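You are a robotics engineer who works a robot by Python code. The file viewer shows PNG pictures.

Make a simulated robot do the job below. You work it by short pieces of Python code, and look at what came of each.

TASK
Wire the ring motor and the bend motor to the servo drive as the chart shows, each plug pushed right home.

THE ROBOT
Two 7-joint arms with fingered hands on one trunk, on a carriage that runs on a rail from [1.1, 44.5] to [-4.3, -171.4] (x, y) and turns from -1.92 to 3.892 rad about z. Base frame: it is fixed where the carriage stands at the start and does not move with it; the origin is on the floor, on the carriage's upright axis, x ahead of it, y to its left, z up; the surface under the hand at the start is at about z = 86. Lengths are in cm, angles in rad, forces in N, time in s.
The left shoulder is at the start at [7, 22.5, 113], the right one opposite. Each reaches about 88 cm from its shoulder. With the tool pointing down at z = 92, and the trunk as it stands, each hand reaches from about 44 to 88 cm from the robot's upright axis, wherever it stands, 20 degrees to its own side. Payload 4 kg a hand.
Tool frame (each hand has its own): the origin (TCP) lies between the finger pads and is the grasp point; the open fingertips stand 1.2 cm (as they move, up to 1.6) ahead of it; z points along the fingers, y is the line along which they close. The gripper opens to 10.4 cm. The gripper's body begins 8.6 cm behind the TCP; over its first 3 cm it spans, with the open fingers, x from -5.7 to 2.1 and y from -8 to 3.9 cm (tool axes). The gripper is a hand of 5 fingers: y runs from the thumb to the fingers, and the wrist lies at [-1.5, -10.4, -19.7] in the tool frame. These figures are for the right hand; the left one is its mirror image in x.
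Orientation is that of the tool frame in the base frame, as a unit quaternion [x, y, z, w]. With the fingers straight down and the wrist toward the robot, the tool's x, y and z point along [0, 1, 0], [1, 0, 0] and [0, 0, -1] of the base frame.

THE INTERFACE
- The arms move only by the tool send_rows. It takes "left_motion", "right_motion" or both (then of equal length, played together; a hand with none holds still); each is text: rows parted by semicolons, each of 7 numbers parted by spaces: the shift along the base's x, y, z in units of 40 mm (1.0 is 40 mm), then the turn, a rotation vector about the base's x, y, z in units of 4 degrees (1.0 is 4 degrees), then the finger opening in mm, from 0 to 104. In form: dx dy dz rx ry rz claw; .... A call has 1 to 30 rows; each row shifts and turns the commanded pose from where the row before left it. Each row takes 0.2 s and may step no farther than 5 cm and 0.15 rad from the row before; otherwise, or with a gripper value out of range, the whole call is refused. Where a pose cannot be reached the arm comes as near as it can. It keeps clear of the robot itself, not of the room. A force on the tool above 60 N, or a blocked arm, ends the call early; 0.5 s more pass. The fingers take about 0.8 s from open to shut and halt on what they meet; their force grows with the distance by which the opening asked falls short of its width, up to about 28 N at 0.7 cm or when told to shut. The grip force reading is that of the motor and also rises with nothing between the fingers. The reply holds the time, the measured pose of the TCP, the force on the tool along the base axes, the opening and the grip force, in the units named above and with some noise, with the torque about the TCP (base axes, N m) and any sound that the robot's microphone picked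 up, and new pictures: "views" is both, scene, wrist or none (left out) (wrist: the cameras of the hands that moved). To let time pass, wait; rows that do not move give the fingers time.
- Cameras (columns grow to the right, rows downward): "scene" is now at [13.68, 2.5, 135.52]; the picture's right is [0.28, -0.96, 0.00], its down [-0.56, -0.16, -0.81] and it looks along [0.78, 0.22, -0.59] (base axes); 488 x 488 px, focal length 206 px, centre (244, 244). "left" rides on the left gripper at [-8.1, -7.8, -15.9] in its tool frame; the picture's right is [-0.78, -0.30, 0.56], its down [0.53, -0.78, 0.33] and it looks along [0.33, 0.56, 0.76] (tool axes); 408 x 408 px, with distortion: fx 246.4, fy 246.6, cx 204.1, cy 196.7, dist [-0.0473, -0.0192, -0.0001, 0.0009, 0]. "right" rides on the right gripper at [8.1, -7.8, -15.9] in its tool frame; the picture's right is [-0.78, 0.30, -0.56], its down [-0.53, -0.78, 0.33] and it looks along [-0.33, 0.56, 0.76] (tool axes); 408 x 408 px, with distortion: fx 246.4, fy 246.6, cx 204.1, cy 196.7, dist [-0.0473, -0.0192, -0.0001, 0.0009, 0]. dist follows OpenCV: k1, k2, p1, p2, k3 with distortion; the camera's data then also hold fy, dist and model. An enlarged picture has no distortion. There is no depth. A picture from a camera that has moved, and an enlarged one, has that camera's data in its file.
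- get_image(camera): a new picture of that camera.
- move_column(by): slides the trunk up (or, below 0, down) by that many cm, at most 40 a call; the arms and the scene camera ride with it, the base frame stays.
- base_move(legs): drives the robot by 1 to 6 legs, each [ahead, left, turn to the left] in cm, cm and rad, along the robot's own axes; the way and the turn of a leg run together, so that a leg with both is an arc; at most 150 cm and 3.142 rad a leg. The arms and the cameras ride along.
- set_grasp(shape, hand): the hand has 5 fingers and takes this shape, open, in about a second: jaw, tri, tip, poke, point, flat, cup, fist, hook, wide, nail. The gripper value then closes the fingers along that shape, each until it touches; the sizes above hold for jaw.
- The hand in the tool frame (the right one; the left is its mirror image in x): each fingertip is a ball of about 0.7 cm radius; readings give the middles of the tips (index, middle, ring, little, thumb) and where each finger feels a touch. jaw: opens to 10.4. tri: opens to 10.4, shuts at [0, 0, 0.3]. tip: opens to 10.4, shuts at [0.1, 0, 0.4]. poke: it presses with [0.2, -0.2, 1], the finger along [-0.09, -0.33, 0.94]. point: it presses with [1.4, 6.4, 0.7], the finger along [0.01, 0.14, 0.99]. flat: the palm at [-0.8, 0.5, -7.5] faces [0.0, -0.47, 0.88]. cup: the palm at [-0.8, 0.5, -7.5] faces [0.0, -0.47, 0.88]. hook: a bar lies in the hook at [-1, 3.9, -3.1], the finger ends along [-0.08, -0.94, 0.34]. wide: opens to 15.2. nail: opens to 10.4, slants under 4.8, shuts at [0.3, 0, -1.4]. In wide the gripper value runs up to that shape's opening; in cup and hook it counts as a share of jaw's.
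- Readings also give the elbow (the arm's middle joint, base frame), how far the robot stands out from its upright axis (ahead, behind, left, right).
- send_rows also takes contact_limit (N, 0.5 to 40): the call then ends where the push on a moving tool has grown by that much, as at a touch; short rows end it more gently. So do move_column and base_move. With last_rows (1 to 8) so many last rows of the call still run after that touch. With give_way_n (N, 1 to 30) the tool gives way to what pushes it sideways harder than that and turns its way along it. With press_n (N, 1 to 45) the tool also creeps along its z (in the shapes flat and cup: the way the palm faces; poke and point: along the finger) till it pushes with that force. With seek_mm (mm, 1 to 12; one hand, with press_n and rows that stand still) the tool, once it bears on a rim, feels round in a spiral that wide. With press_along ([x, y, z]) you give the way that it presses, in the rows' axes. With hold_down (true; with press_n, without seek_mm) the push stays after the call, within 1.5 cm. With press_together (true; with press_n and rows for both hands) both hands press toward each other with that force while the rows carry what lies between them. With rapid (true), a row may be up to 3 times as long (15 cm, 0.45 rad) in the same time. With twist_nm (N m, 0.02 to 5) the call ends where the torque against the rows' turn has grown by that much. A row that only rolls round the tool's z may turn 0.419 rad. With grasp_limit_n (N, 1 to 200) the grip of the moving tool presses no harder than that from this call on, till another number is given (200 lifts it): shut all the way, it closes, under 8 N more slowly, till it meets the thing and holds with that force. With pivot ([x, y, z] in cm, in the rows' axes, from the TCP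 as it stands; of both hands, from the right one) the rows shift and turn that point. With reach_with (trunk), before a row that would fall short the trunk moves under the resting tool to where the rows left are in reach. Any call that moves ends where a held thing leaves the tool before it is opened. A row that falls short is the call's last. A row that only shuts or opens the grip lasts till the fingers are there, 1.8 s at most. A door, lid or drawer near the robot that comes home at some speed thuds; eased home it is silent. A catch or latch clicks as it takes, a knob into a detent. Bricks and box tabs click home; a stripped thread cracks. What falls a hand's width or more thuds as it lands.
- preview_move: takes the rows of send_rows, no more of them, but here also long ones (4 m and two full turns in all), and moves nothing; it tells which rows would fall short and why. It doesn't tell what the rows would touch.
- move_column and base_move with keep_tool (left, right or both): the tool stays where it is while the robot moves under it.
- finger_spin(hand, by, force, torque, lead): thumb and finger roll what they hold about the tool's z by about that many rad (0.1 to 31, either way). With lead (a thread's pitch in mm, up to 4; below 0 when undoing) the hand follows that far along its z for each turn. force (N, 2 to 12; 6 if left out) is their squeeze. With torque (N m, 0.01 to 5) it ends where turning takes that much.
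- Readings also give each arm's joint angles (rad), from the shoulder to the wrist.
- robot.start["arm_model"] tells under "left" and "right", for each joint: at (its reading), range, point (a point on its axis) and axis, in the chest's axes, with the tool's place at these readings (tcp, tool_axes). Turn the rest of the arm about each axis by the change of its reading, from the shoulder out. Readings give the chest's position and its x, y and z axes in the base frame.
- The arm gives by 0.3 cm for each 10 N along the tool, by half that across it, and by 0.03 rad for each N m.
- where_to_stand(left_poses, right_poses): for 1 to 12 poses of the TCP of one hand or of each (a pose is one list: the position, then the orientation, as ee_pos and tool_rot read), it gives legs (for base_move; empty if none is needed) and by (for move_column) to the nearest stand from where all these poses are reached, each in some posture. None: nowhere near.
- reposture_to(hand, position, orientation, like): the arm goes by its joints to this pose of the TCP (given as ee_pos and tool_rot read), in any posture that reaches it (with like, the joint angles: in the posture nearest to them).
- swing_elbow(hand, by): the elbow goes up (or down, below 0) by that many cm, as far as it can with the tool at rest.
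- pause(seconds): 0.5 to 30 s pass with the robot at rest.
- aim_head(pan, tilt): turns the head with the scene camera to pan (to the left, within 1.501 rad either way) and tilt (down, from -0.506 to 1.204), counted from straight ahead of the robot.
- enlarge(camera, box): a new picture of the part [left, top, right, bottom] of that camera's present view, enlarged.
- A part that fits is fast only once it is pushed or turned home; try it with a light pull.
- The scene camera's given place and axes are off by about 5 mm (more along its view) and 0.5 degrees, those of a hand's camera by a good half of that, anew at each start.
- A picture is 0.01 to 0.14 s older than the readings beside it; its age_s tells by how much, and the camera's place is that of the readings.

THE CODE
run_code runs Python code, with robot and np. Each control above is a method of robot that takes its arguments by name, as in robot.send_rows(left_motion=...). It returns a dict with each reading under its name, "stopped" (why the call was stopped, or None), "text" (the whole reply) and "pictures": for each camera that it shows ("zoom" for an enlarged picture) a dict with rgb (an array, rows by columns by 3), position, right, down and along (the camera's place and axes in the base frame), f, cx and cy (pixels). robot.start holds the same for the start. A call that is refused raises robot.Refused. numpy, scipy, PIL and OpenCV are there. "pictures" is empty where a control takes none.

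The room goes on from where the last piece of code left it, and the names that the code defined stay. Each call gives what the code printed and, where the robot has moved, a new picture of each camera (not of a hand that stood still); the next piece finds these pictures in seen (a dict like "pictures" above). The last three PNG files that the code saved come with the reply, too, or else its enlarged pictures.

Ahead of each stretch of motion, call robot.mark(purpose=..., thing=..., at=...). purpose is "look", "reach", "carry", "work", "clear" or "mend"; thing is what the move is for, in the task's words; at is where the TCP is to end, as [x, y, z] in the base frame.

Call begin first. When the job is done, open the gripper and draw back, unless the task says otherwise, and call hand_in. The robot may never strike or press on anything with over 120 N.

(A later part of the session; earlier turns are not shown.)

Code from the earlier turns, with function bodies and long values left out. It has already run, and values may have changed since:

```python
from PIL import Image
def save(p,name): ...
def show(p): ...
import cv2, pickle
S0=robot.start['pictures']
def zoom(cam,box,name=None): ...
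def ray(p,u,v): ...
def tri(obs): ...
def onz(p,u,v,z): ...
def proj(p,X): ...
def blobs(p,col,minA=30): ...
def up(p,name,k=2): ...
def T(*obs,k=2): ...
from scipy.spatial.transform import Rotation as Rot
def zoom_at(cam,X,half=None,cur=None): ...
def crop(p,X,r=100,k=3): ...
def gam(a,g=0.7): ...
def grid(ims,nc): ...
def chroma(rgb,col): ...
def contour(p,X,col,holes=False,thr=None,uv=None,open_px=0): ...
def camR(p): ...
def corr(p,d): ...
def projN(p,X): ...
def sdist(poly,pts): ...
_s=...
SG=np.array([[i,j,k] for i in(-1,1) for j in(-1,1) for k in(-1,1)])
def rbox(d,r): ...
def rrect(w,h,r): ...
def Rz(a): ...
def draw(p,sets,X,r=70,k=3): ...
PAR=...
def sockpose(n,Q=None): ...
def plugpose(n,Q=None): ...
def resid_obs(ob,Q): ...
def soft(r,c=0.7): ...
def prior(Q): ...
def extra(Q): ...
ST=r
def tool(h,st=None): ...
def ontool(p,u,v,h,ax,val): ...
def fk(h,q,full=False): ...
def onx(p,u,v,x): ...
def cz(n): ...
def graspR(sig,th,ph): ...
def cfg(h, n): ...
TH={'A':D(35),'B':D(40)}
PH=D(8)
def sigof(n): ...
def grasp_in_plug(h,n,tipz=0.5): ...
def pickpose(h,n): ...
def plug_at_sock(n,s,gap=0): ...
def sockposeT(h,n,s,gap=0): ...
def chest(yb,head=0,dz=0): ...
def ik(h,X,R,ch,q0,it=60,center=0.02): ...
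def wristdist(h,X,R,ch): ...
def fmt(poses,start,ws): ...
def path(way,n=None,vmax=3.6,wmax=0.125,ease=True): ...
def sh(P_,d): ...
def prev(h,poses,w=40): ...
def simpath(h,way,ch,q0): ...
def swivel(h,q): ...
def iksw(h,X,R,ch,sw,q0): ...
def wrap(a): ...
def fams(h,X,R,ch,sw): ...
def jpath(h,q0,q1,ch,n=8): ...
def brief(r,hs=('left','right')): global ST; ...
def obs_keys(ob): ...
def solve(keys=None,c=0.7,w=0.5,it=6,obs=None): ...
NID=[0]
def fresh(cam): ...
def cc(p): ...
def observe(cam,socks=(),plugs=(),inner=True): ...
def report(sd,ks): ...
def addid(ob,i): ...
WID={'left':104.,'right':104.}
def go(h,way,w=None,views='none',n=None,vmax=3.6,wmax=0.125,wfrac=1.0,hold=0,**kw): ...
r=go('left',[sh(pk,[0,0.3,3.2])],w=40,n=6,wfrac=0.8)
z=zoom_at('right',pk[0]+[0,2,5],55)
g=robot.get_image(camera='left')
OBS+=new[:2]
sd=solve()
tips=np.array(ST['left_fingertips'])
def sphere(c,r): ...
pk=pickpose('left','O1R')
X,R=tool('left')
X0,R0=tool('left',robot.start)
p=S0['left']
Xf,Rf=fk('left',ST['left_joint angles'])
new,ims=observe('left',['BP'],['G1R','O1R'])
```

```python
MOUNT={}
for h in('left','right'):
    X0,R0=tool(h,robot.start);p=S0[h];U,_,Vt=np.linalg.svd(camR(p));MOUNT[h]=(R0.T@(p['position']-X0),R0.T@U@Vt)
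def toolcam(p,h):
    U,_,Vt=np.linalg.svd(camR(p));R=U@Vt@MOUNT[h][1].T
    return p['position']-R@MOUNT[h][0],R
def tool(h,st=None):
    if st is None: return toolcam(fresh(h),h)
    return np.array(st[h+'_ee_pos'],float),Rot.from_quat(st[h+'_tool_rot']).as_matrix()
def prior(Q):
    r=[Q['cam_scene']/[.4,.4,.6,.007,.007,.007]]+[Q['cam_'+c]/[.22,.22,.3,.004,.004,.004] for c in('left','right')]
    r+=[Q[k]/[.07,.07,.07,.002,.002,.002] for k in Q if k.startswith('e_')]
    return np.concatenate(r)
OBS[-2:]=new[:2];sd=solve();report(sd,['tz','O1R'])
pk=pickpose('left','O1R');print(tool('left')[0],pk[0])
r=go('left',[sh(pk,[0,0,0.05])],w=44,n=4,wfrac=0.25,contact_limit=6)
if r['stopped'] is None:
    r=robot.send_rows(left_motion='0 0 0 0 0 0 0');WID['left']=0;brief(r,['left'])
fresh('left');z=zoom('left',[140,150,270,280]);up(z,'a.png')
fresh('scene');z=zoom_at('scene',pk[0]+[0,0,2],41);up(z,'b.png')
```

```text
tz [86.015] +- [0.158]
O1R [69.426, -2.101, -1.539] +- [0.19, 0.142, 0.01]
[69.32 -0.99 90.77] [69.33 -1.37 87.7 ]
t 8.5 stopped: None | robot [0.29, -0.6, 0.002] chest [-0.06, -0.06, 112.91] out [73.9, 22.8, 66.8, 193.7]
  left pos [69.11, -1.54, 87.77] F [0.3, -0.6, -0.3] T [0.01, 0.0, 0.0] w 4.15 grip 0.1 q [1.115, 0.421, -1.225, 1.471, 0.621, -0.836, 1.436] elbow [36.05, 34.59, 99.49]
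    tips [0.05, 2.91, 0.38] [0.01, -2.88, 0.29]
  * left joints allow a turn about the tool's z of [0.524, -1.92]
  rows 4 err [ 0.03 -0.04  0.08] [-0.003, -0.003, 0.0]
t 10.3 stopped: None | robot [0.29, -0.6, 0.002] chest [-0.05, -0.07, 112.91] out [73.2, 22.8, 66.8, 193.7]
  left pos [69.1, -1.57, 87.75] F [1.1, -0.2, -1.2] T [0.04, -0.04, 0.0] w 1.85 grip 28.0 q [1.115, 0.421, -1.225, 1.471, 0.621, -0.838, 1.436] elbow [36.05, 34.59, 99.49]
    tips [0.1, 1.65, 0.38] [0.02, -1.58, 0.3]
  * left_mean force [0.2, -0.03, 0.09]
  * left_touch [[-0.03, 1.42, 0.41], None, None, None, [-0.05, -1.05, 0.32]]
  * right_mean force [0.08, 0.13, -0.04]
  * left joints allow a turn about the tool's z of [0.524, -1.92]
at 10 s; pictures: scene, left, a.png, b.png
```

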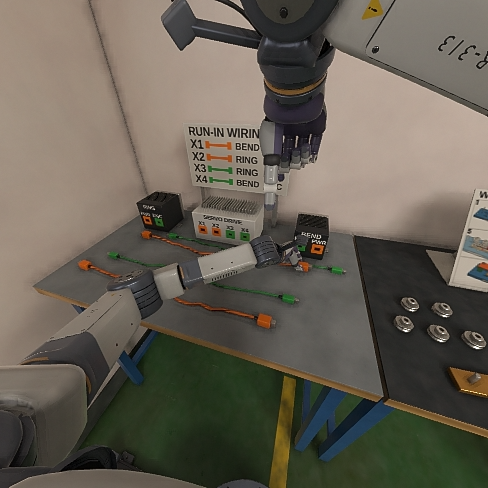

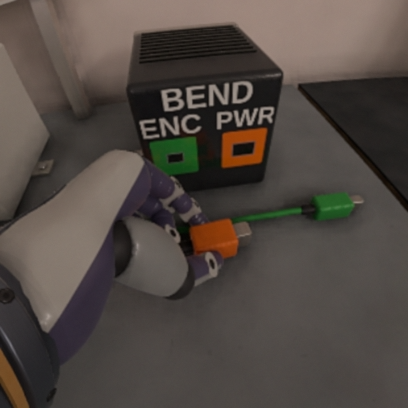

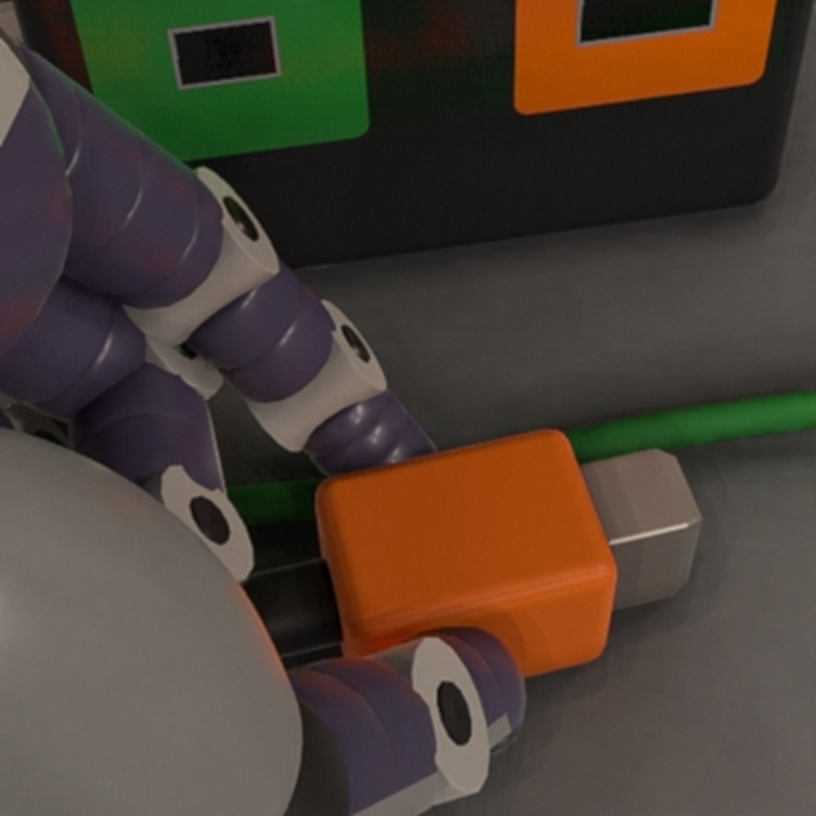

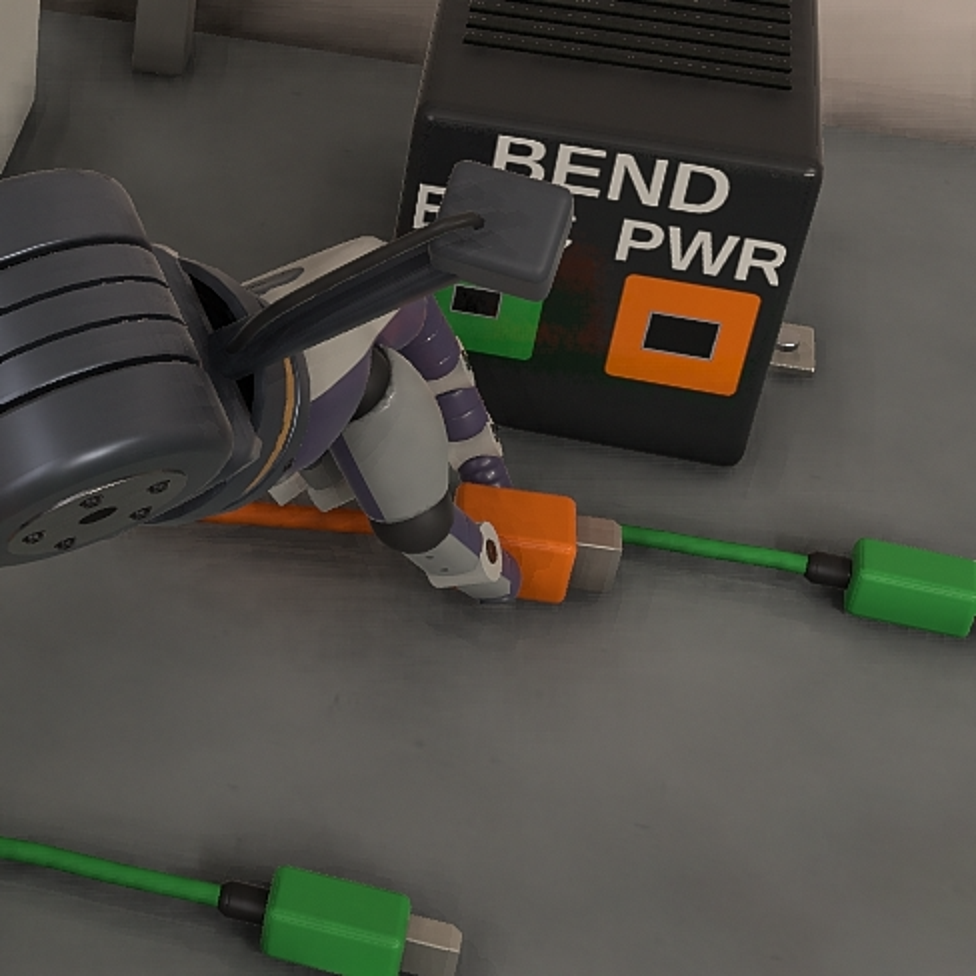

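```python
new,ims=observe('left',['BE','BP'],['G1R'])
print([round(float(np.median(resid_obs(o,PAR))),2) for o in new],[round(float(np.median(np.abs(resid_obs(o,PAR)))),2) for o in new])
OBS+=new;sd=solve();report(sd,['cam_left','tz','bend','drive','G1R','do','dg','e_%d'%NID[0]])
NOSE={'o':(1.2,1.2,1.8),'g':(1.2,0.8,1.2)}
def nosepts(c):
    L=PAR['d'+c][0]/2;l,w,h=NOSE[c];ch=0.12
    return np.array([[x,i*(w/2-k),j*(h/2-k)] for x,k in((L,0),(L+l-0.25,0),(L+l,ch)) for i in(-1,1) for j in(-1,1)])
def drawplug(p,q,X,R,c,o=None,size=500,rad=3.6):
    r_=int(p['f']*rad/np.linalg.norm(X-p['position']));k=max(1,int(round(size/2/r_)))
    im=draw(p,[(o,(255,255,0),0),(projN(q,X+rbox(PAR['d'+c],.28)@R.T),(255,0,255),1)],X,r_,k)
    u,v=proj(p,X);N=(projN(q,X+nosepts(c)@R.T)-[int(u)-r_,int(v)-r_])*k
    for a,b in [(0,4),(1,5),(2,6),(3,7),(4,8),(5,9),(6,10),(7,11),(8,9),(9,11),(11,10),(10,8)]:
        cv2.line(im,tuple((N[a]*16).astype(int)),tuple((N[b]*16).astype(int)),(0,255,255),1,cv2.LINE_AA,4)
    return cv2.resize(im,(size,size),interpolation=cv2.INTER_AREA)
HELD={}
def fitplug(views,X,R,c,sig=(0.3,0.08),piv=np.zeros(3)):
    # views: (camera model, contour, scale)
    B=rbox(PAR['d'+c],PAR['r'][0]);x=np.zeros(6)
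    sp=np.broadcast_to(sig[0],3);sr=np.broadcast_to(sig[1],3)
    def pose(x):
        R2=R@Rot.from_rotvec(x[3:]).as_matrix();return X+R@(x[:3]+piv)-R2@piv,R2
    def res(x):
        X2,R2=pose(x);return np.concatenate([sdist(projN(q,X2+B@R2.T),o)/s for q,o,s in views])
    for cth in(8,5,3,2,1.2,0.8,0.6,0.5,0.5,0.5):
        r0=res(x);J=np.array([(res(x+1e-4*e)-r0)/1e-4 for e in np.eye(6)]).T
        W=0.5/(1+(r0/np.where(r0<0,cth*0.7,cth*2))**2)**2;Pm=np.diag(1/np.r_[sp,sr]**2)
        H=J.T@(J*W[:,None])+Pm;x=x-np.linalg.solve(H,J.T@(W*r0)+Pm@x)
    return pose(x),x,np.sqrt(np.diag(np.linalg.inv(H))),float(np.mean(np.abs(res(x))<0.8))
def plugview(cam,X,c,thr=None):
    p0=fresh(cam);dist=np.linalg.norm(X-p0['position']);half=int(max(41 if cam=='scene' else 34,p0['f']*3.8/dist))
    p=zoom_at(cam,X,half);q=cc(p);o=contour(p,X,c,uv=proj(q,X),thr=thr);return p,q,o,max(1,p['f']/dist/25)
def inhand(h,cams=None,sig=(0.3,0.08)):
    n,t,Rg=HELD[h];c=n[0].lower();Xt,Rt=tool(h);X=Xt+Rt@t;R=Rt@Rg
    vs=[plugview(cam,X,c) for cam in (cams or [h])]
    (X2,R2),x,sd,inl=fitplug([v[1:] for v in vs],X,R,c,sig,piv=np.array([-.45,0,0]))
    print(' in hand: shift',x[:3],'turn deg',np.rad2deg(x[3:]),'sd',sd[:3],np.rad2deg(sd[3:]),'inl %.2f'%inl)
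    HELD[h]=(n,Rt.T@(X2-Xt),Rt.T@R2)
    return [drawplug(v[0],v[1],X2,R2,c,v[2]) for v in vs]
def sethold(h,n):
    Xt,Rt=tool(h);X,R=plugpose(n);HELD[h]=(n,Rt.T@(X-Xt),Rt.T@R)
sethold('left','O1R');print(HELD['left'])
ims+=inhand('left',['left','scene'])
Image.fromarray(grid(ims,3)).save('a.png')
```

```text
[0.03, 0.52, -0.9] [2.12, 1.49, 2.31]
cam_left [0.006, 0.034, 0.127, 0.003, -0.0, 0.003] +- [0.141, 0.144, 0.176, 0.002, 0.002, 0.002]
tz [85.986] +- [0.155]
bend [75.902, -3.08, -0.028, 90.982, 5.992] +- [0.187, 0.138, 0.003, 0.151, 0.009]
drive [76.826, 29.852, -0.027, 90.974, 6.003] +- [0.192, 0.145, 0.002, 0.151, 0.008]
G1R [71.062, -13.196, -1.627] +- [0.19, 0.142, 0.007]
do [3.365, 2.403, 2.369] +- [0.02, 0.022, 0.034]
dg [3.34, 1.761, 1.752] +- [0.022, 0.022, 0.029]
e_7 [-0.01, 0.022, -0.019, 0.0, 0.0, -0.0] +- [0.05, 0.051, 0.048, 0.002, 0.002, 0.001]
('O1R', array([-0.17, -0.05,  0.9 ]), array([[-0.82,  0.  , -0.58],
       [-0.08,  0.99,  0.12],
       [ 0.57,  0.14, -0.81]]))
 in hand: shift [-0.04  0.    0.19] turn deg [2.71 0.81 2.12] sd [0.02 0.06 0.06] [2.77 1.08 1.07] inl 0.58
at 10 s; pictures: a.png
```

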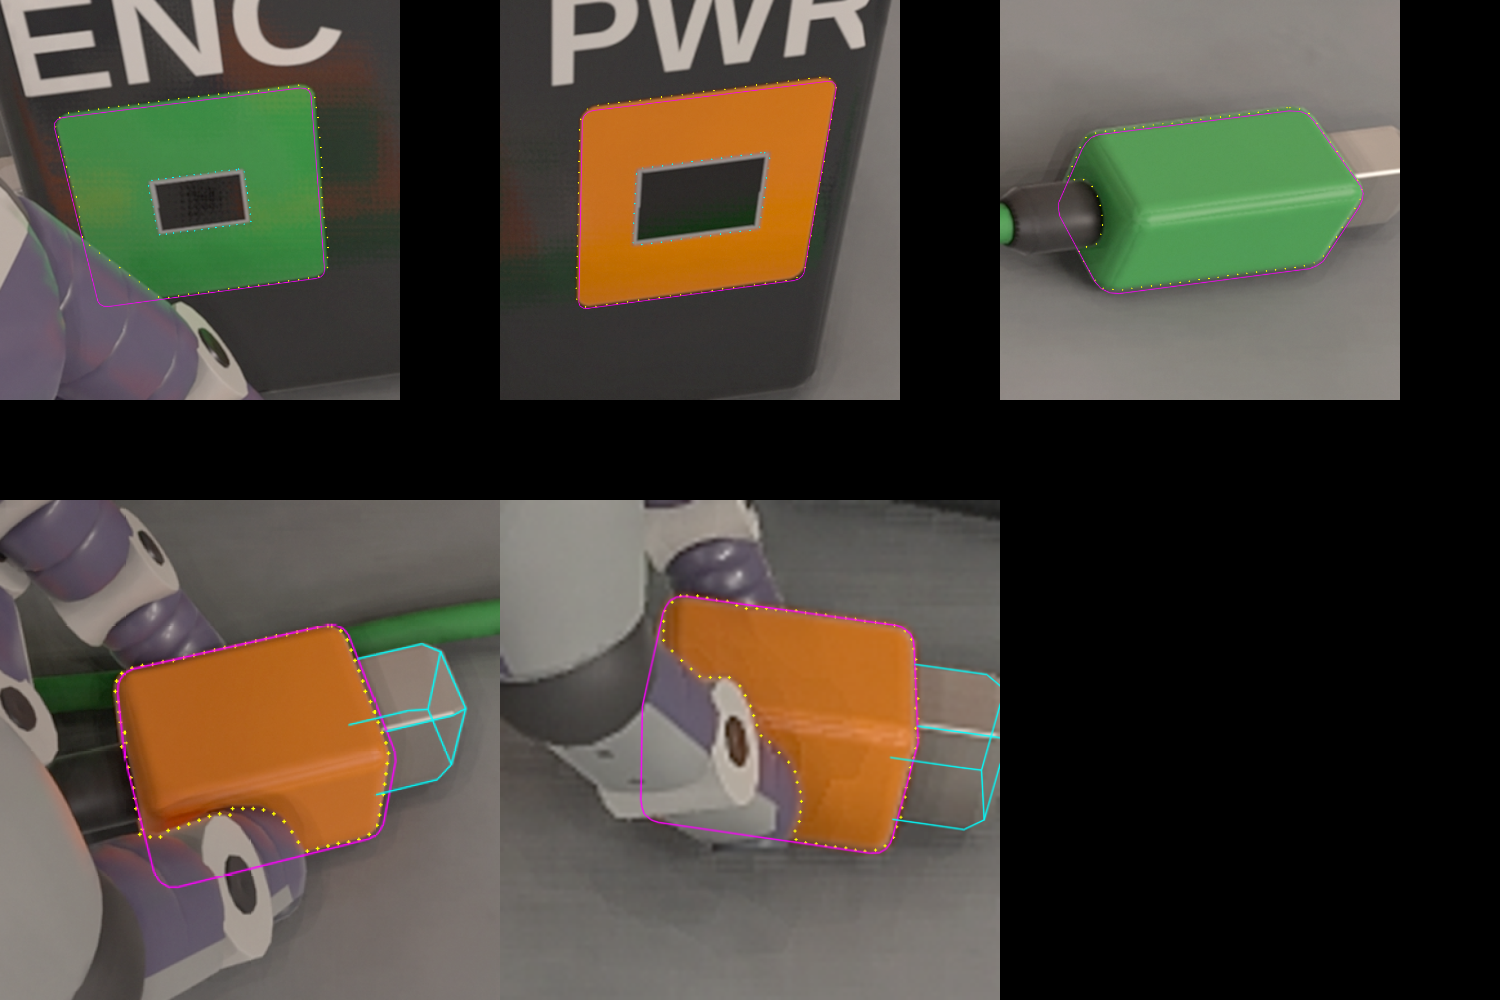

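```python
def toolfor(h,Xp,Rp):
    n,t,Rg=HELD[h];Rt=Rp@Rg.T;return Xp-Rt@t,Rt
def before(P_,yb=33,hd=0.15):
    c1=np.array([0.12+0.025*yb,yb,0]);c0=np.array([0.12,0,0]);return c0+Rz(-hd)@(P_[0]-c1),Rz(-hd)@P_[1]
skL=toolfor('left',*plug_at_sock('O1R','X2'))
waitL=(np.array([65.,58,102]),skL[1]);wb=before(waitL);print(wb[0])
t0=tool('left')
way=[sh(t0,[-0.7,2,5]),wb]
prev('left',way,0)
robot.mark(purpose='carry',thing='right plug of the far orange cable, held aside before X2',at=list(map(float,wb[0])))
r=go('left',way,vmax=3.0,wmax=0.115)
```

```text
[ 67.19  15.15 102.  ]
left every row is in reach
left fingertips at the last pose, as now bent (base frame): [[67.2, 14.9, 100.3], [64.1, 19.5, 102.9], [62.3, 19.4, 103.2], [61.0, 19.5, 103.3], [67.3, 14.7, 103.5]]
t 15.6 stopped: None | robot [0.29, -0.6, 0.002] chest [0.09, 0.01, 113.04] out [68.4, 22.8, 66.8, 193.7]
  left pos [67.1, 15.15, 102.14] F [0.4, -0.1, -1.4] T [-0.03, 0.0, -0.01] w 1.88 grip 27.8 q [1.049, 0.702, -0.681, 1.478, 1.56, -1.316, 2.555] elbow [30.9, 43.77, 101.0]
    tips [0.1, 1.65, 0.38] [0.06, -1.47, 0.17]
  * left_touch [[-0.03, 1.4, 0.3], None, None, None, [0.11, -1.05, 0.29]]
  * left joints allow a turn about the tool's z of [6.283, -1.047]
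  rows 24 err [-0.07  0.16 -0.15] [-0.003, 0.0, -0.002]
at 16 s; pictures: scene, left
```

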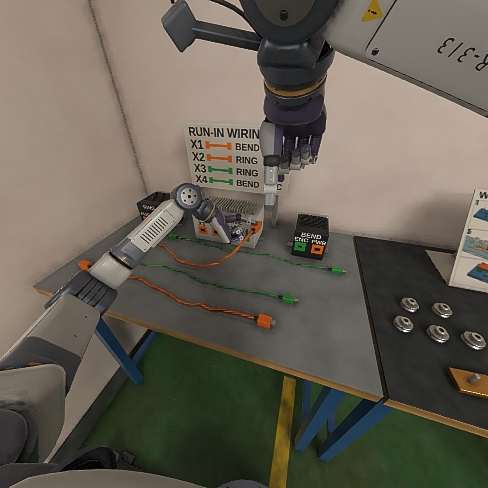

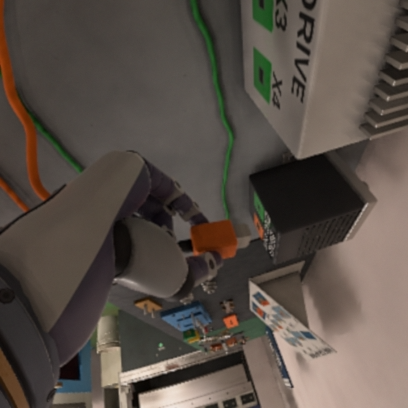

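```python
ims=inhand('left')
new,im2=observe('left',['X4']);print([round(float(np.median(np.abs(resid_obs(o,PAR)))),2) for o in new])
Image.fromarray(grid(ims+im2,3)).save('a.png')
fresh('scene');up(zoom('scene',[110,170,290,350]),'b.png')
fresh('right');up(zoom('right',[0,20,260,280]),'c.png')
print(HELD['left'])
```

```text
in hand: shift [-0.06  0.13 -0.18] turn deg [ 1.8   2.02 -2.61] sd [0.03 0.09 0.15] [2.68 1.73 1.25] inl 0.64
[19.48]
('O1R', array([-0.08,  0.09,  0.86]), array([[-0.79, -0.05, -0.61],
       [-0.09,  1.  ,  0.03],
       [ 0.61,  0.08, -0.79]]))
at 16 s; pictures: a.png, b.png, c.png
```

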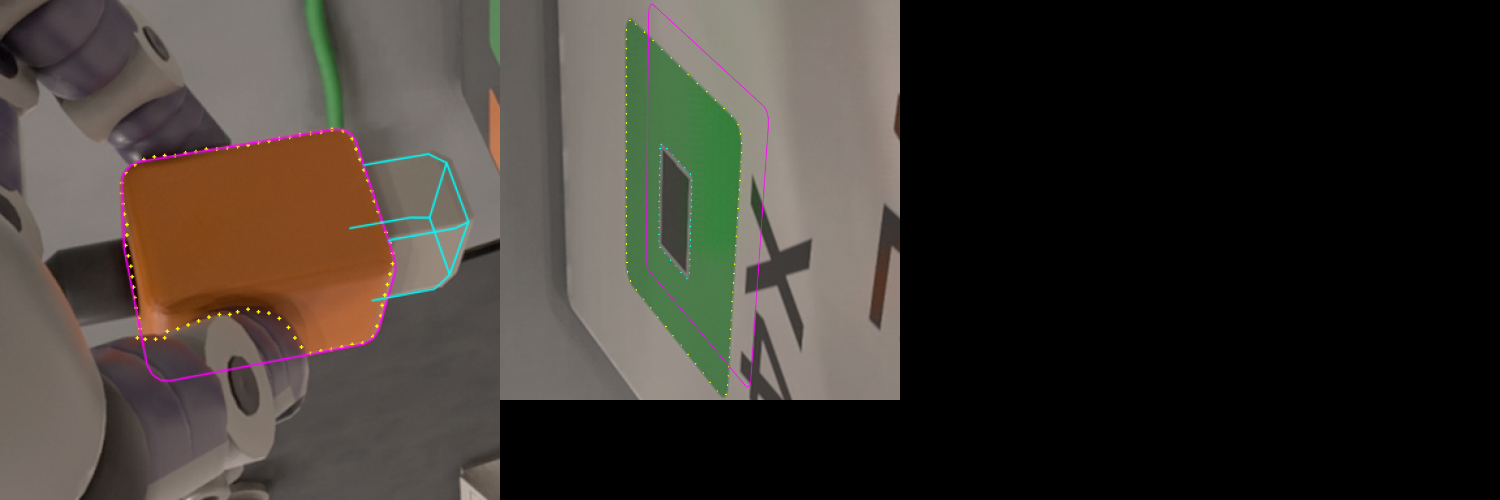

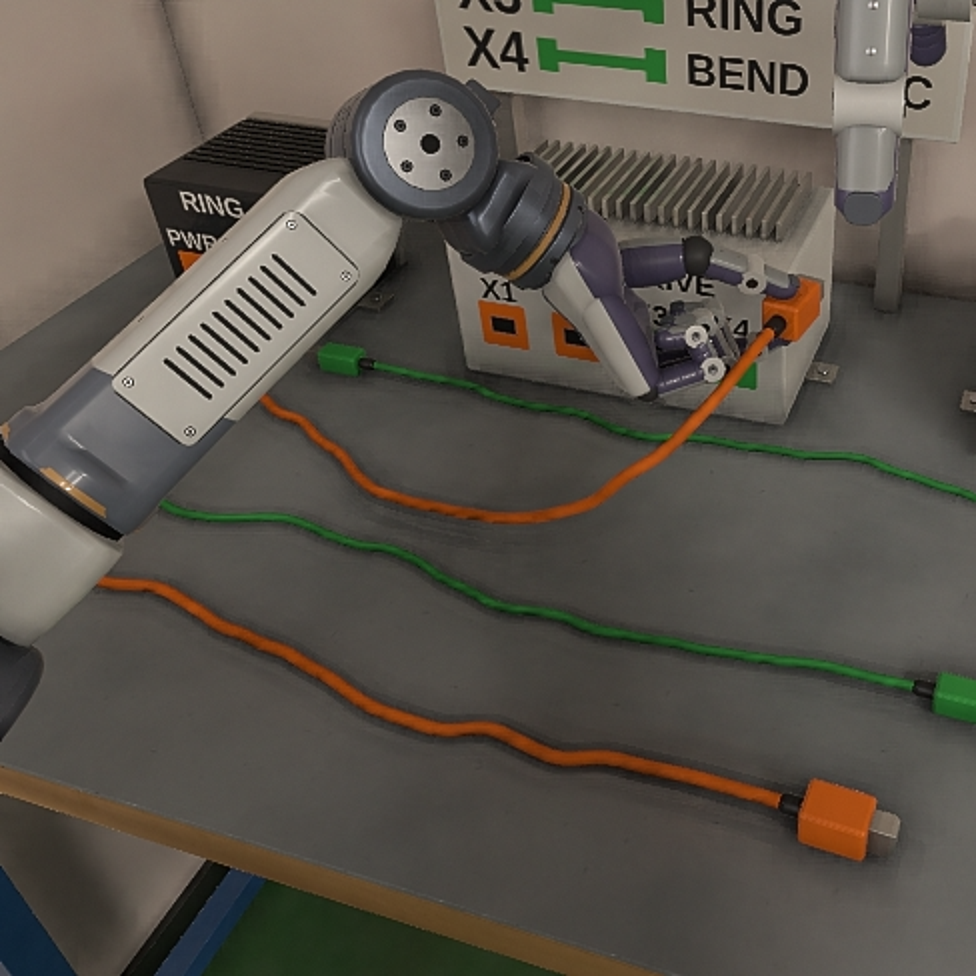

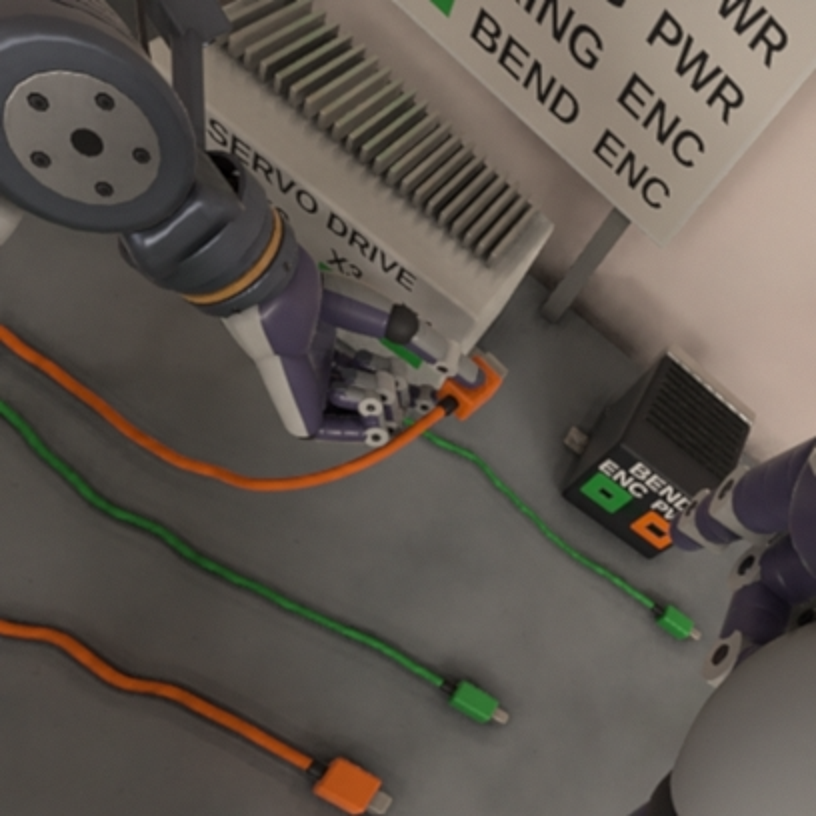

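```python
OBS+=new;sd=solve(it=8);report(sd,['cam_scene','cam_left','cam_right','tz','bend','drive','ring','G1R']+[k for k in PAR if k.startswith('e_')])
print([round(float(np.median(np.abs(resid_obs(o,PAR)))),2) for o in OBS[-10:]])
print(tool('left')[0],ST['left_ee_pos'])
```

```text
cam_scene [-0.136, 0.067, -0.887, -0.002, -0.004, 0.008] +- [0.146, 0.131, 0.149, 0.002, 0.002, 0.002]
cam_left [0.128, 0.105, 0.006, 0.003, -0.0, 0.003] +- [0.1, 0.08, 0.132, 0.002, 0.002, 0.002]
cam_right [0.0, 0.137, 0.221, -0.003, 0.0, -0.001] +- [0.119, 0.135, 0.161, 0.002, 0.002, 0.002]
tz [86.024] +- [0.103]
bend [75.742, -3.179, -0.028, 91.017, 5.992] +- [0.111, 0.107, 0.003, 0.099, 0.009]
drive [76.664, 29.742, -0.027, 91.008, 6.001] +- [0.115, 0.103, 0.002, 0.1, 0.007]
ring [77.523, 62.749, -0.011, 91.016, 6.0] +- [0.145, 0.121, 0.005, 0.101, 0.01]
G1R [70.902, -13.296, -1.627] +- [0.115, 0.114, 0.007]
e_1 [-0.004, 0.002, -0.012, -0.0, -0.0, 0.001] +- [0.069, 0.069, 0.07, 0.002, 0.002, 0.002]
e_2 [-0.023, 0.018, -0.007, -0.001, -0.0, 0.001] +- [0.063, 0.065, 0.061, 0.002, 0.002, 0.001]
e_3 [0.0, 0.014, 0.012, -0.001, 0.0, -0.0] +- [0.067, 0.068, 0.069, 0.002, 0.002, 0.002]
e_4 [0.021, 0.04, -0.017, -0.0, 0.0, -0.0] +- [0.051, 0.052, 0.048, 0.002, 0.002, 0.001]
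e_5 [-0.0, -0.0, 0.0, 0.0, -0.0, -0.0] +- [0.07, 0.07, 0.07, 0.002, 0.002, 0.002]
e_6 [0.008, -0.071, 0.052, 0.002, -0.0, -0.0] +- [0.05, 0.051, 0.051, 0.002, 0.002, 0.002]
e_7 [-0.01, 0.028, -0.018, -0.0, 0.0, -0.0] +- [0.049, 0.05, 0.047, 0.002, 0.002, 0.001]
e_8 [0.017, -0.004, -0.009, 0.0, 0.0, -0.0] +- [0.067, 0.067, 0.067, 0.002, 0.002, 0.002]
[0.59, 0.52, 0.38, 0.26, 1.18, 0.29, 0.96, 1.01, 0.32, 0.83]
[ 67.12  15.3  101.85] [67.1, 15.15, 102.14]
at 16 s; pictures: none, as the robot has not moved
```

```python
pk2=pickpose('right','G1R');preR=sh(pk2,[-5,1,13])
qR=fams('right',*preR,chest(0),1.2)[1];print(qR);jpath('right',ST['right_joint angles'],qR,chest(0),10)
def repost(h,P_,q):
    r=robot.reposture_to(hand=h,position=list(map(float,P_[0])),orientation=list(map(float,Rot.from_matrix(P_[1]).as_quat())),like=list(map(float,q)));brief(r);return r
def mark(purpose,thing,X): robot.mark(purpose=purpose,thing=thing,at=[round(float(v),1) for v in X])
mark('reach','right plug of the far green cable',pk2[0])
try: r=repost('right',preR,qR)
except robot.Refused as e: print('REFUSED',e)
```

```text
[ 1.36  0.22 -1.21  1.48  0.27 -1.93  0.58]
0.00 tcp [ 45.   6. 124.] off 0 wrist [ 34.   5. 144.] elbow [ 35. -25. 132.]
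0.10 tcp [ 42.  15. 123.] off 9 wrist [ 37.   4. 142.] elbow [ 37. -25. 130.]
0.20 tcp [ 39.  22. 126.] off 16 wrist [ 40.   4. 140.] elbow [ 38. -26. 127.]
0.30 tcp [ 39.  25. 133.] off 21 wrist [ 42.   3. 137.] elbow [ 39. -26. 125.]
0.40 tcp [ 44.  25. 139.] off 24 wrist [ 45.   3. 135.] elbow [ 40. -26. 122.]
0.50 tcp [ 52.  21. 143.] off 25 wrist [ 47.   2. 132.] elbow [ 40. -27. 120.]
0.60 tcp [ 62.  15. 142.] off 26 wrist [ 48.   2. 129.] elbow [ 41. -27. 117.]
0.70 tcp [ 70.   7. 134.] off 26 wrist [ 50.   1. 126.] elbow [ 41. -27. 115.]
0.80 tcp [ 74.  -0. 123.] off 21 wrist [ 51.   1. 122.] elbow [ 41. -28. 112.]
0.90 tcp [ 72.  -6. 111.] off 12 wrist [ 53.   0. 119.] elbow [ 41. -28. 109.]
1.00 tcp [ 66. -12. 100.] off 0 wrist [ 53.  -0. 115.] elbow [ 40. -28. 107.]
t 21.1 stopped: None | robot [0.29, -0.6, 0.002] chest [0.08, 0.01, 113.05] out [72.7, 22.8, 66.8, 193.7]
  left pos [67.13, 15.1, 101.97] F [0.3, -0.5, -1.0] T [0.03, -0.02, -0.06] w 1.85 grip 28.1 q [1.056, 0.709, -0.696, 1.482, 1.569, -1.306, 2.557] elbow [30.9, 43.49, 101.25]
    tips [0.1, 1.65, 0.38] [0.0, -1.51, 0.12]
  right pos [65.83, -11.43, 100.6] F [0.0, 0.4, 0.3] T [-0.02, 0.03, 0.01] w 10.41 grip 0.0 q [1.335, 0.213, -1.176, 1.478, 0.236, -1.932, 0.553] elbow [39.86, -28.08, 105.8]
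    tips [-0.03, 5.8, 0.19] [0.02, -5.95, 0.23]
  * left_touch [[0.0, 1.42, 0.27], None, None, None, [0.04, -1.04, 0.34]]
at 21 s; pictures: scene, right
```

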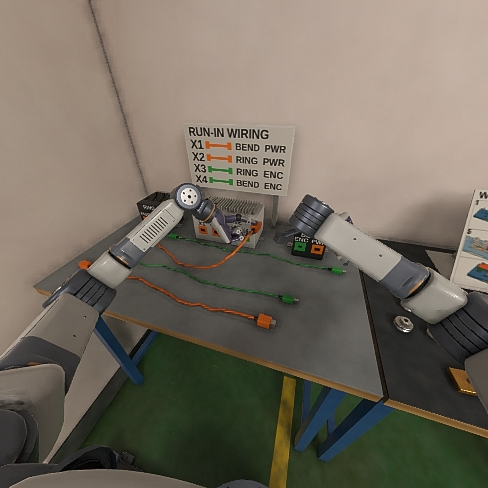

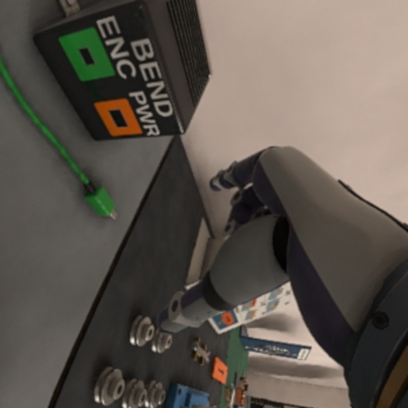

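```python
def med(obs): return [round(float(np.median(np.abs(resid_obs(o,PAR)))),2) for o in obs]
new,ims=observe('right',['BE','BP'],['G1R']);print(med(new))
Image.fromarray(grid(ims,3)).save('a.png')
OBS+=new;sd=solve(it=8);report(sd,['cam_right','tz','bend','G1R','e_%d'%NID[0]]);print(med(new))
def grasp_in_plug(h,n,tipz=0.35):
    Rg=graspR(sigof(n),TH[cfg(h,n)],PH)
    c=np.array([-0.45,0,0.1 if n[0]=='O' else 0.17])
    return c-Rg[:,2]*tipz,Rg
pk2=pickpose('right','G1R')
way=[sh(pk2,[-2.5,0.8,8]),sh(pk2,[0,0.3,2.8])]
prev('right',way+[pk2])
r=go('right',way,w=38,n=8,wfrac=0.5)
fresh('right');z=zoom('right',[110,130,290,310]);up(z,'b.png')
fresh('scene');z=zoom_at('scene',pk2[0]+[0,0,5],45);up(z,'c.png')
```

```text
[0.88, 1.78, 3.25]
cam_right [-0.001, 0.187, 0.181, -0.003, 0.001, -0.001] +- [0.088, 0.095, 0.131, 0.002, 0.002, 0.002]
tz [85.97] +- [0.092]
bend [75.797, -3.239, -0.028, 90.978, 5.988] +- [0.099, 0.09, 0.002, 0.085, 0.009]
G1R [70.962, -13.373, -1.627] +- [0.103, 0.096, 0.007]
e_9 [0.01, 0.016, -0.033, -0.0, 0.001, -0.0] +- [0.062, 0.06, 0.059, 0.002, 0.002, 0.002]
[0.8, 0.87, 0.25]
right every row is in reach
right fingertips at the last pose, as now bent (base frame): [[76.7, -12.7, 87.9], [70.0, -10.5, 91.5], [69.5, -11.2, 93.1], [69.3, -11.6, 94.3], [65.0, -13.2, 86.6]]
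t 23.2 stopped: None | robot [0.29, -0.6, 0.002] chest [0.09, 0.01, 113.05] out [75.7, 22.8, 66.8, 193.7]
  right pos [71.02, -12.51, 90.18] F [-0.1, -0.5, -0.1] T [0.03, -0.04, 0.01] w 3.72 grip 0.1 q [1.215, 0.173, -1.229, 1.225, 0.141, -1.66, 0.606] elbow [39.01, -26.33, 101.8]
    tips [-0.08, 2.57, 0.39] [0.03, -2.73, 0.24]
  * left_touch [[0.03, 1.35, 0.34], None, None, None, [-0.03, -0.98, 0.23]]
  * right joints allow a turn about the tool's z of [1.047, -1.571]
  rows 8 err [ 0.06 -0.03  0.2 ] [0.0, 0.003, -0.002]
at 23 s; pictures: scene, right, a.png, b.png, c.png
```

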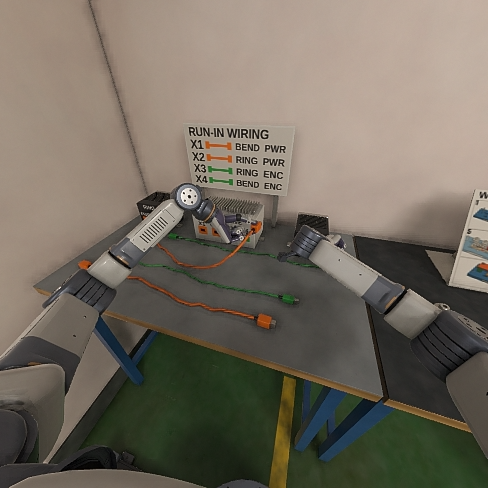

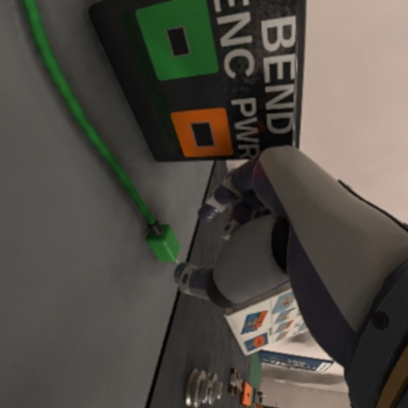

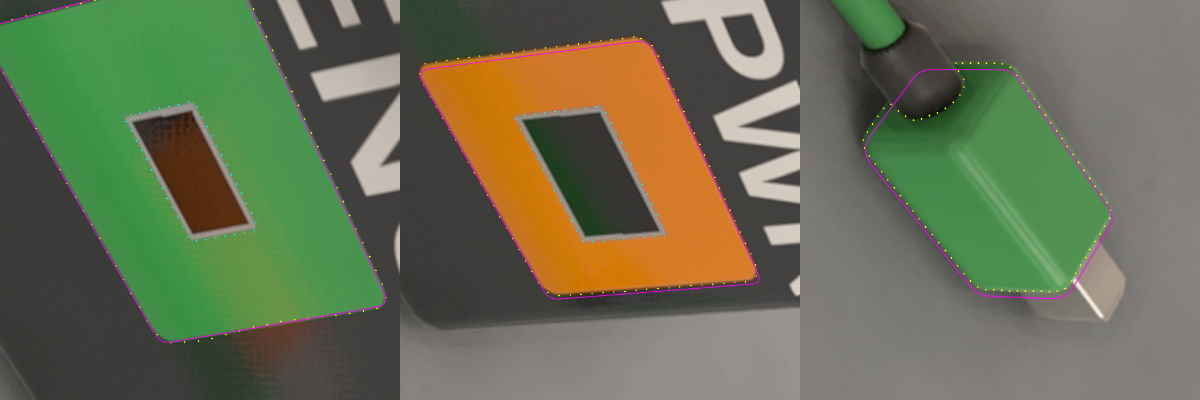

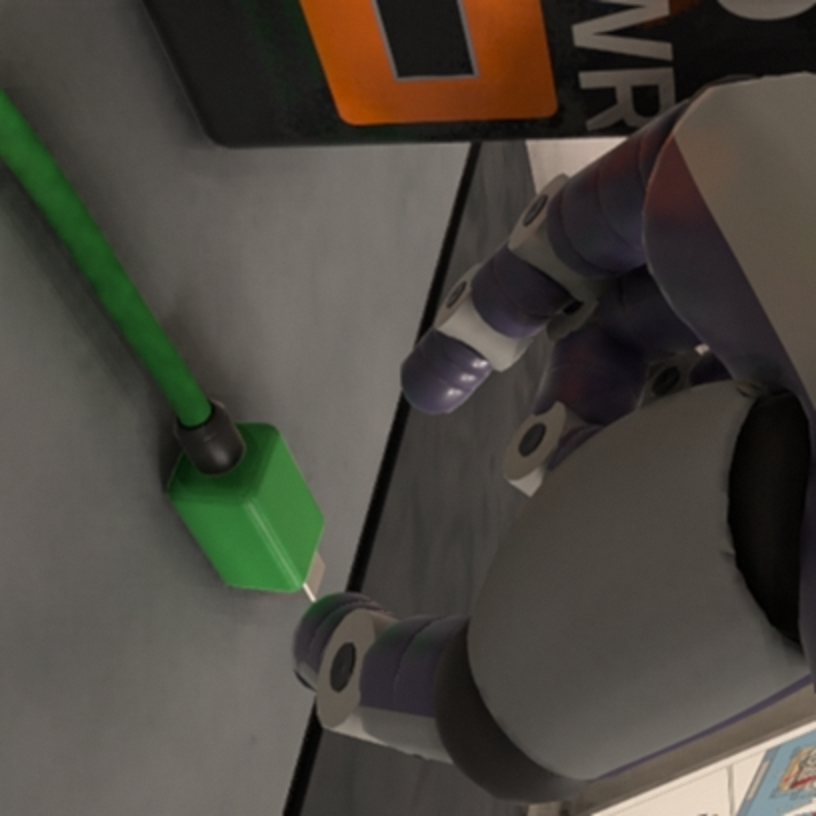

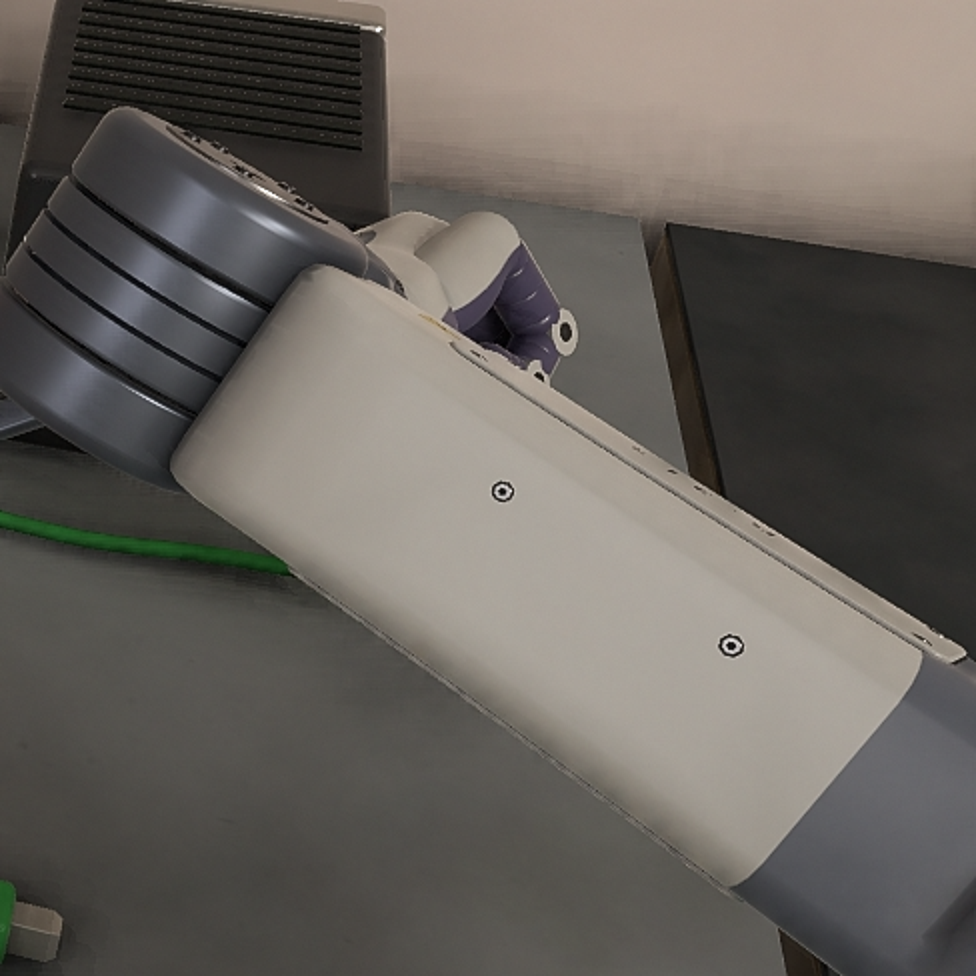

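```python
new,ims=observe('right',['BP'],['G1R']);print(med(new))
OBS+=new;sd=solve(it=8);report(sd,['cam_right','tz','G1R','e_%d'%NID[0]]);print(med(new))
def grasp_in_plug(h,n,tipz=0.35):
    Rg=graspR(sigof(n),TH[cfg(h,n)],PH)
    c=np.array([-0.45,0,0.1 if n[0]=='O' else 0.22])
    return c-Rg[:,2]*tipz,Rg
pk2=pickpose('right','G1R')
r=go('right',[pk2],w=31,n=4,wfrac=0.75,contact_limit=5)
def shut(h):
    r=robot.send_rows(**{h+'_motion':'0 0 0 0 0 0 0'});WID[h]=0;brief(r,[h]);return r
if r['stopped'] is None:
    shut('right');sethold('right','G1R');ims+=inhand('right');print(HELD['right'])
fresh('right');z=zoom('right',[140,150,270,280]);up(z,'b.png')
Image.fromarray(grid(ims,3)).save('a.png')
```

```text
[1.54, 2.37]
cam_right [-0.004, 0.174, 0.152, -0.003, 0.001, -0.001] +- [0.079, 0.085, 0.125, 0.002, 0.002, 0.002]
tz [85.992] +- [0.088]
G1R [70.942, -13.36, -1.626] +- [0.099, 0.091, 0.006]
e_10 [-0.015, -0.01, -0.007, -0.0, -0.001, 0.001] +- [0.053, 0.053, 0.051, 0.002, 0.002, 0.002]
[0.89, 0.35]
t 24.8 stopped: None | robot [0.29, -0.6, 0.002] chest [0.08, -0.02, 112.92] out [75.3, 22.8, 66.8, 193.7]
  right pos [70.81, -12.75, 87.44] F [0.0, 0.7, 1.0] T [-0.04, 0.0, 0.0] w 3.03 grip 0.0 q [1.185, 0.18, -1.267, 1.213, 0.134, -1.623, 0.649] elbow [38.38, -26.81, 101.04]
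    tips [0.0, 2.32, 0.4] [0.07, -2.27, 0.34]
  * left_touch [[0.03, 1.42, 0.32], None, None, None, [-0.01, -0.91, 0.22]]
  * right_touch [None, None, None, None, [0.32, -2.76, 1.14]]
  * right joints allow a turn about the tool's z of [1.047, -1.571]
  rows 4 err [-0.18 -0.01  0.12] [0.0, 0.004, -0.002]
t 25.9 stopped: None | robot [0.29, -0.6, 0.002] chest [0.07, -0.03, 112.92] out [74.5, 22.8, 66.8, 193.7]
  right pos [70.81, -12.78, 87.43] F [0.4, 1.0, 0.0] T [0.01, -0.03, 0.0] w 1.25 grip 12.6 q [1.185, 0.18, -1.267, 1.213, 0.134, -1.623, 0.649] elbow [38.38, -26.81, 101.04]
    tips [0.28, 1.1, 0.37] [-0.18, -1.52, 0.26]
  * left_mean force [0.09, -0.08, -0.29]
  * left_touch [[0.0, 1.46, 0.25], None, None, None, [0.01, -0.95, 0.29]]
  * right_mean force [-0.17, 0.18, 1.11]
  * right_touch [[0.21, 0.72, 0.44], None, None, None, [-0.15, -1.08, 0.32]]
  * right joints allow a turn about the tool's z of [1.047, -1.571]
 in hand: shift [ 0.17 -0.27  0.01] turn deg [-0.36 -1.28  3.7 ] sd [0.15 0.11 0.07] [3.6  1.08 1.86] inl 0.41
('G1R', array([-0.23, -0.14,  0.93]), array([[-0.78,  0.05, -0.63],
       [-0.02,  0.99,  0.11],
       [ 0.63,  0.1 , -0.77]]))
at 26 s; pictures: scene, right, b.png, a.png
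```

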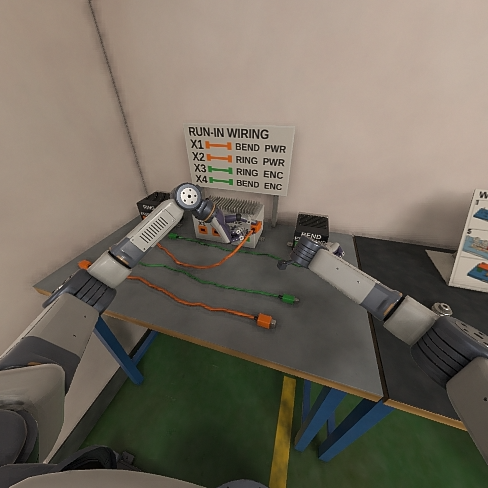

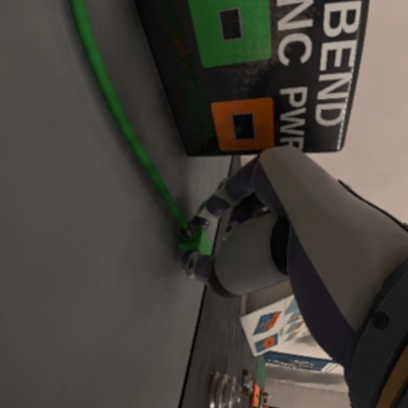

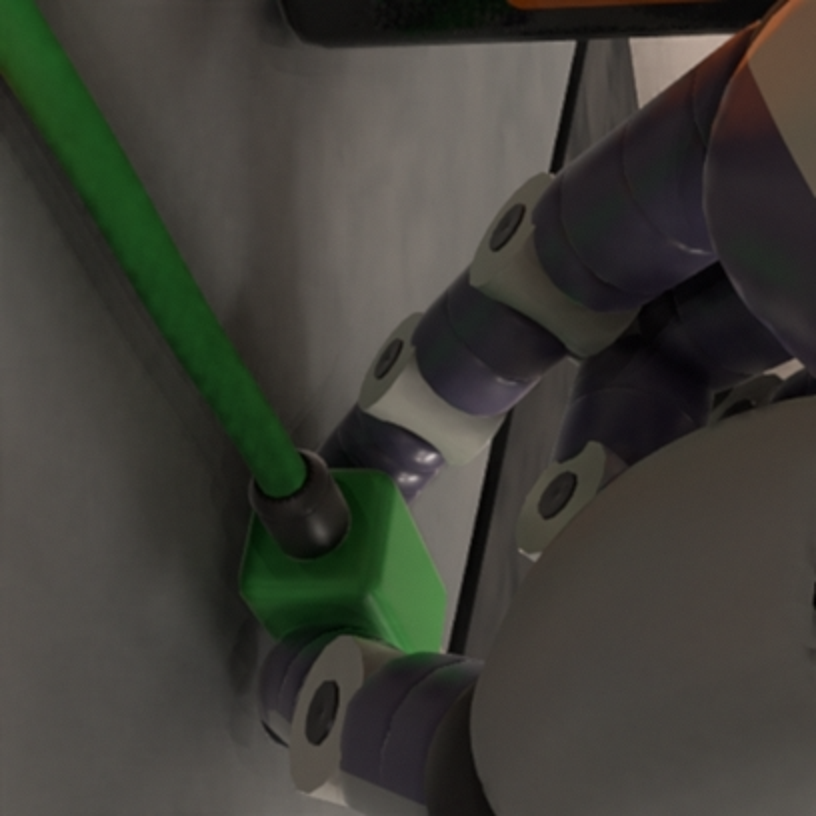

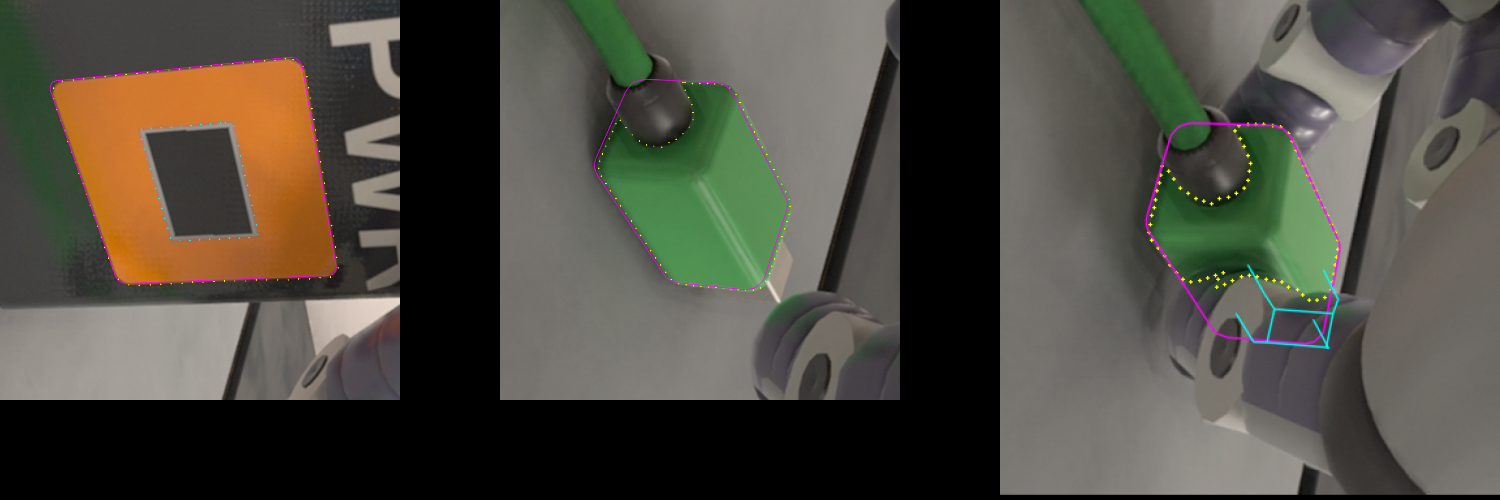

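```python
skR=toolfor('right',*plug_at_sock('G1R','X3'));print(skR[0])
waitR=(np.array([67.,26,96]),skR[1]);wb2=before(waitR);print(wb2[0])
t0=tool('right')
way=[sh(t0,[-1.5,1,4.5]),wb2]
prev('right',way,0)
mark('carry','right plug of the far green cable to X3',skR[0])
r=go('right',way,vmax=3.0,wmax=0.115)
ims=inhand('right')
Image.fromarray(grid(ims,3)).save('a.png')
fresh('scene');z=zoom_at('scene',tool('right')[0],45);up(z,'b.png')
fresh('left');z=zoom_at('left',tool('right')[0],45);up(z,'c.png')
```

```text
[74.17 27.39 90.92]
[ 64.39 -16.79  96.  ]
right every row is in reach
right fingertips at the last pose, as now bent (base frame): [[64.4, -17.2, 94.7], [62.8, -12.1, 96.8], [63.9, -10.7, 97.3], [64.5, -9.7, 97.5], [64.7, -17.2, 97.3]]
t 31.1 stopped: None | robot [0.29, -0.6, 0.002] chest [0.08, -0.03, 112.89] out [68.4, 22.8, 66.8, 193.7]
  right pos [64.52, -16.94, 95.74] F [0.1, -0.6, -0.3] T [0.0, 0.01, -0.02] w 1.23 grip 12.7 q [1.532, 0.222, -1.651, 1.333, 0.846, -1.901, -1.021] elbow [40.44, -27.88, 111.44]
    tips [0.13, 1.25, 0.41] [-0.08, -1.63, 0.22]
  * left_touch [[-0.06, 1.26, 0.26], None, None, None, [-0.02, -1.03, 0.25]]
  * right_touch [[0.05, 0.77, 0.41], None, None, None, [0.0, -1.09, 0.3]]
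  * right joints allow a turn about the tool's z of [3.665, -1.047]
  rows 23 err [ 0.11 -0.26 -0.12] [0.008, 0.003, -0.0]
 in hand: shift [-0.04 -0.02  0.02] turn deg [ 1.98  4.38 -2.8 ] sd [0.17 0.11 0.08] [2.47 1.13 2.52] inl 0.43
at 31 s; pictures: scene, right, a.png, b.png, c.png
```

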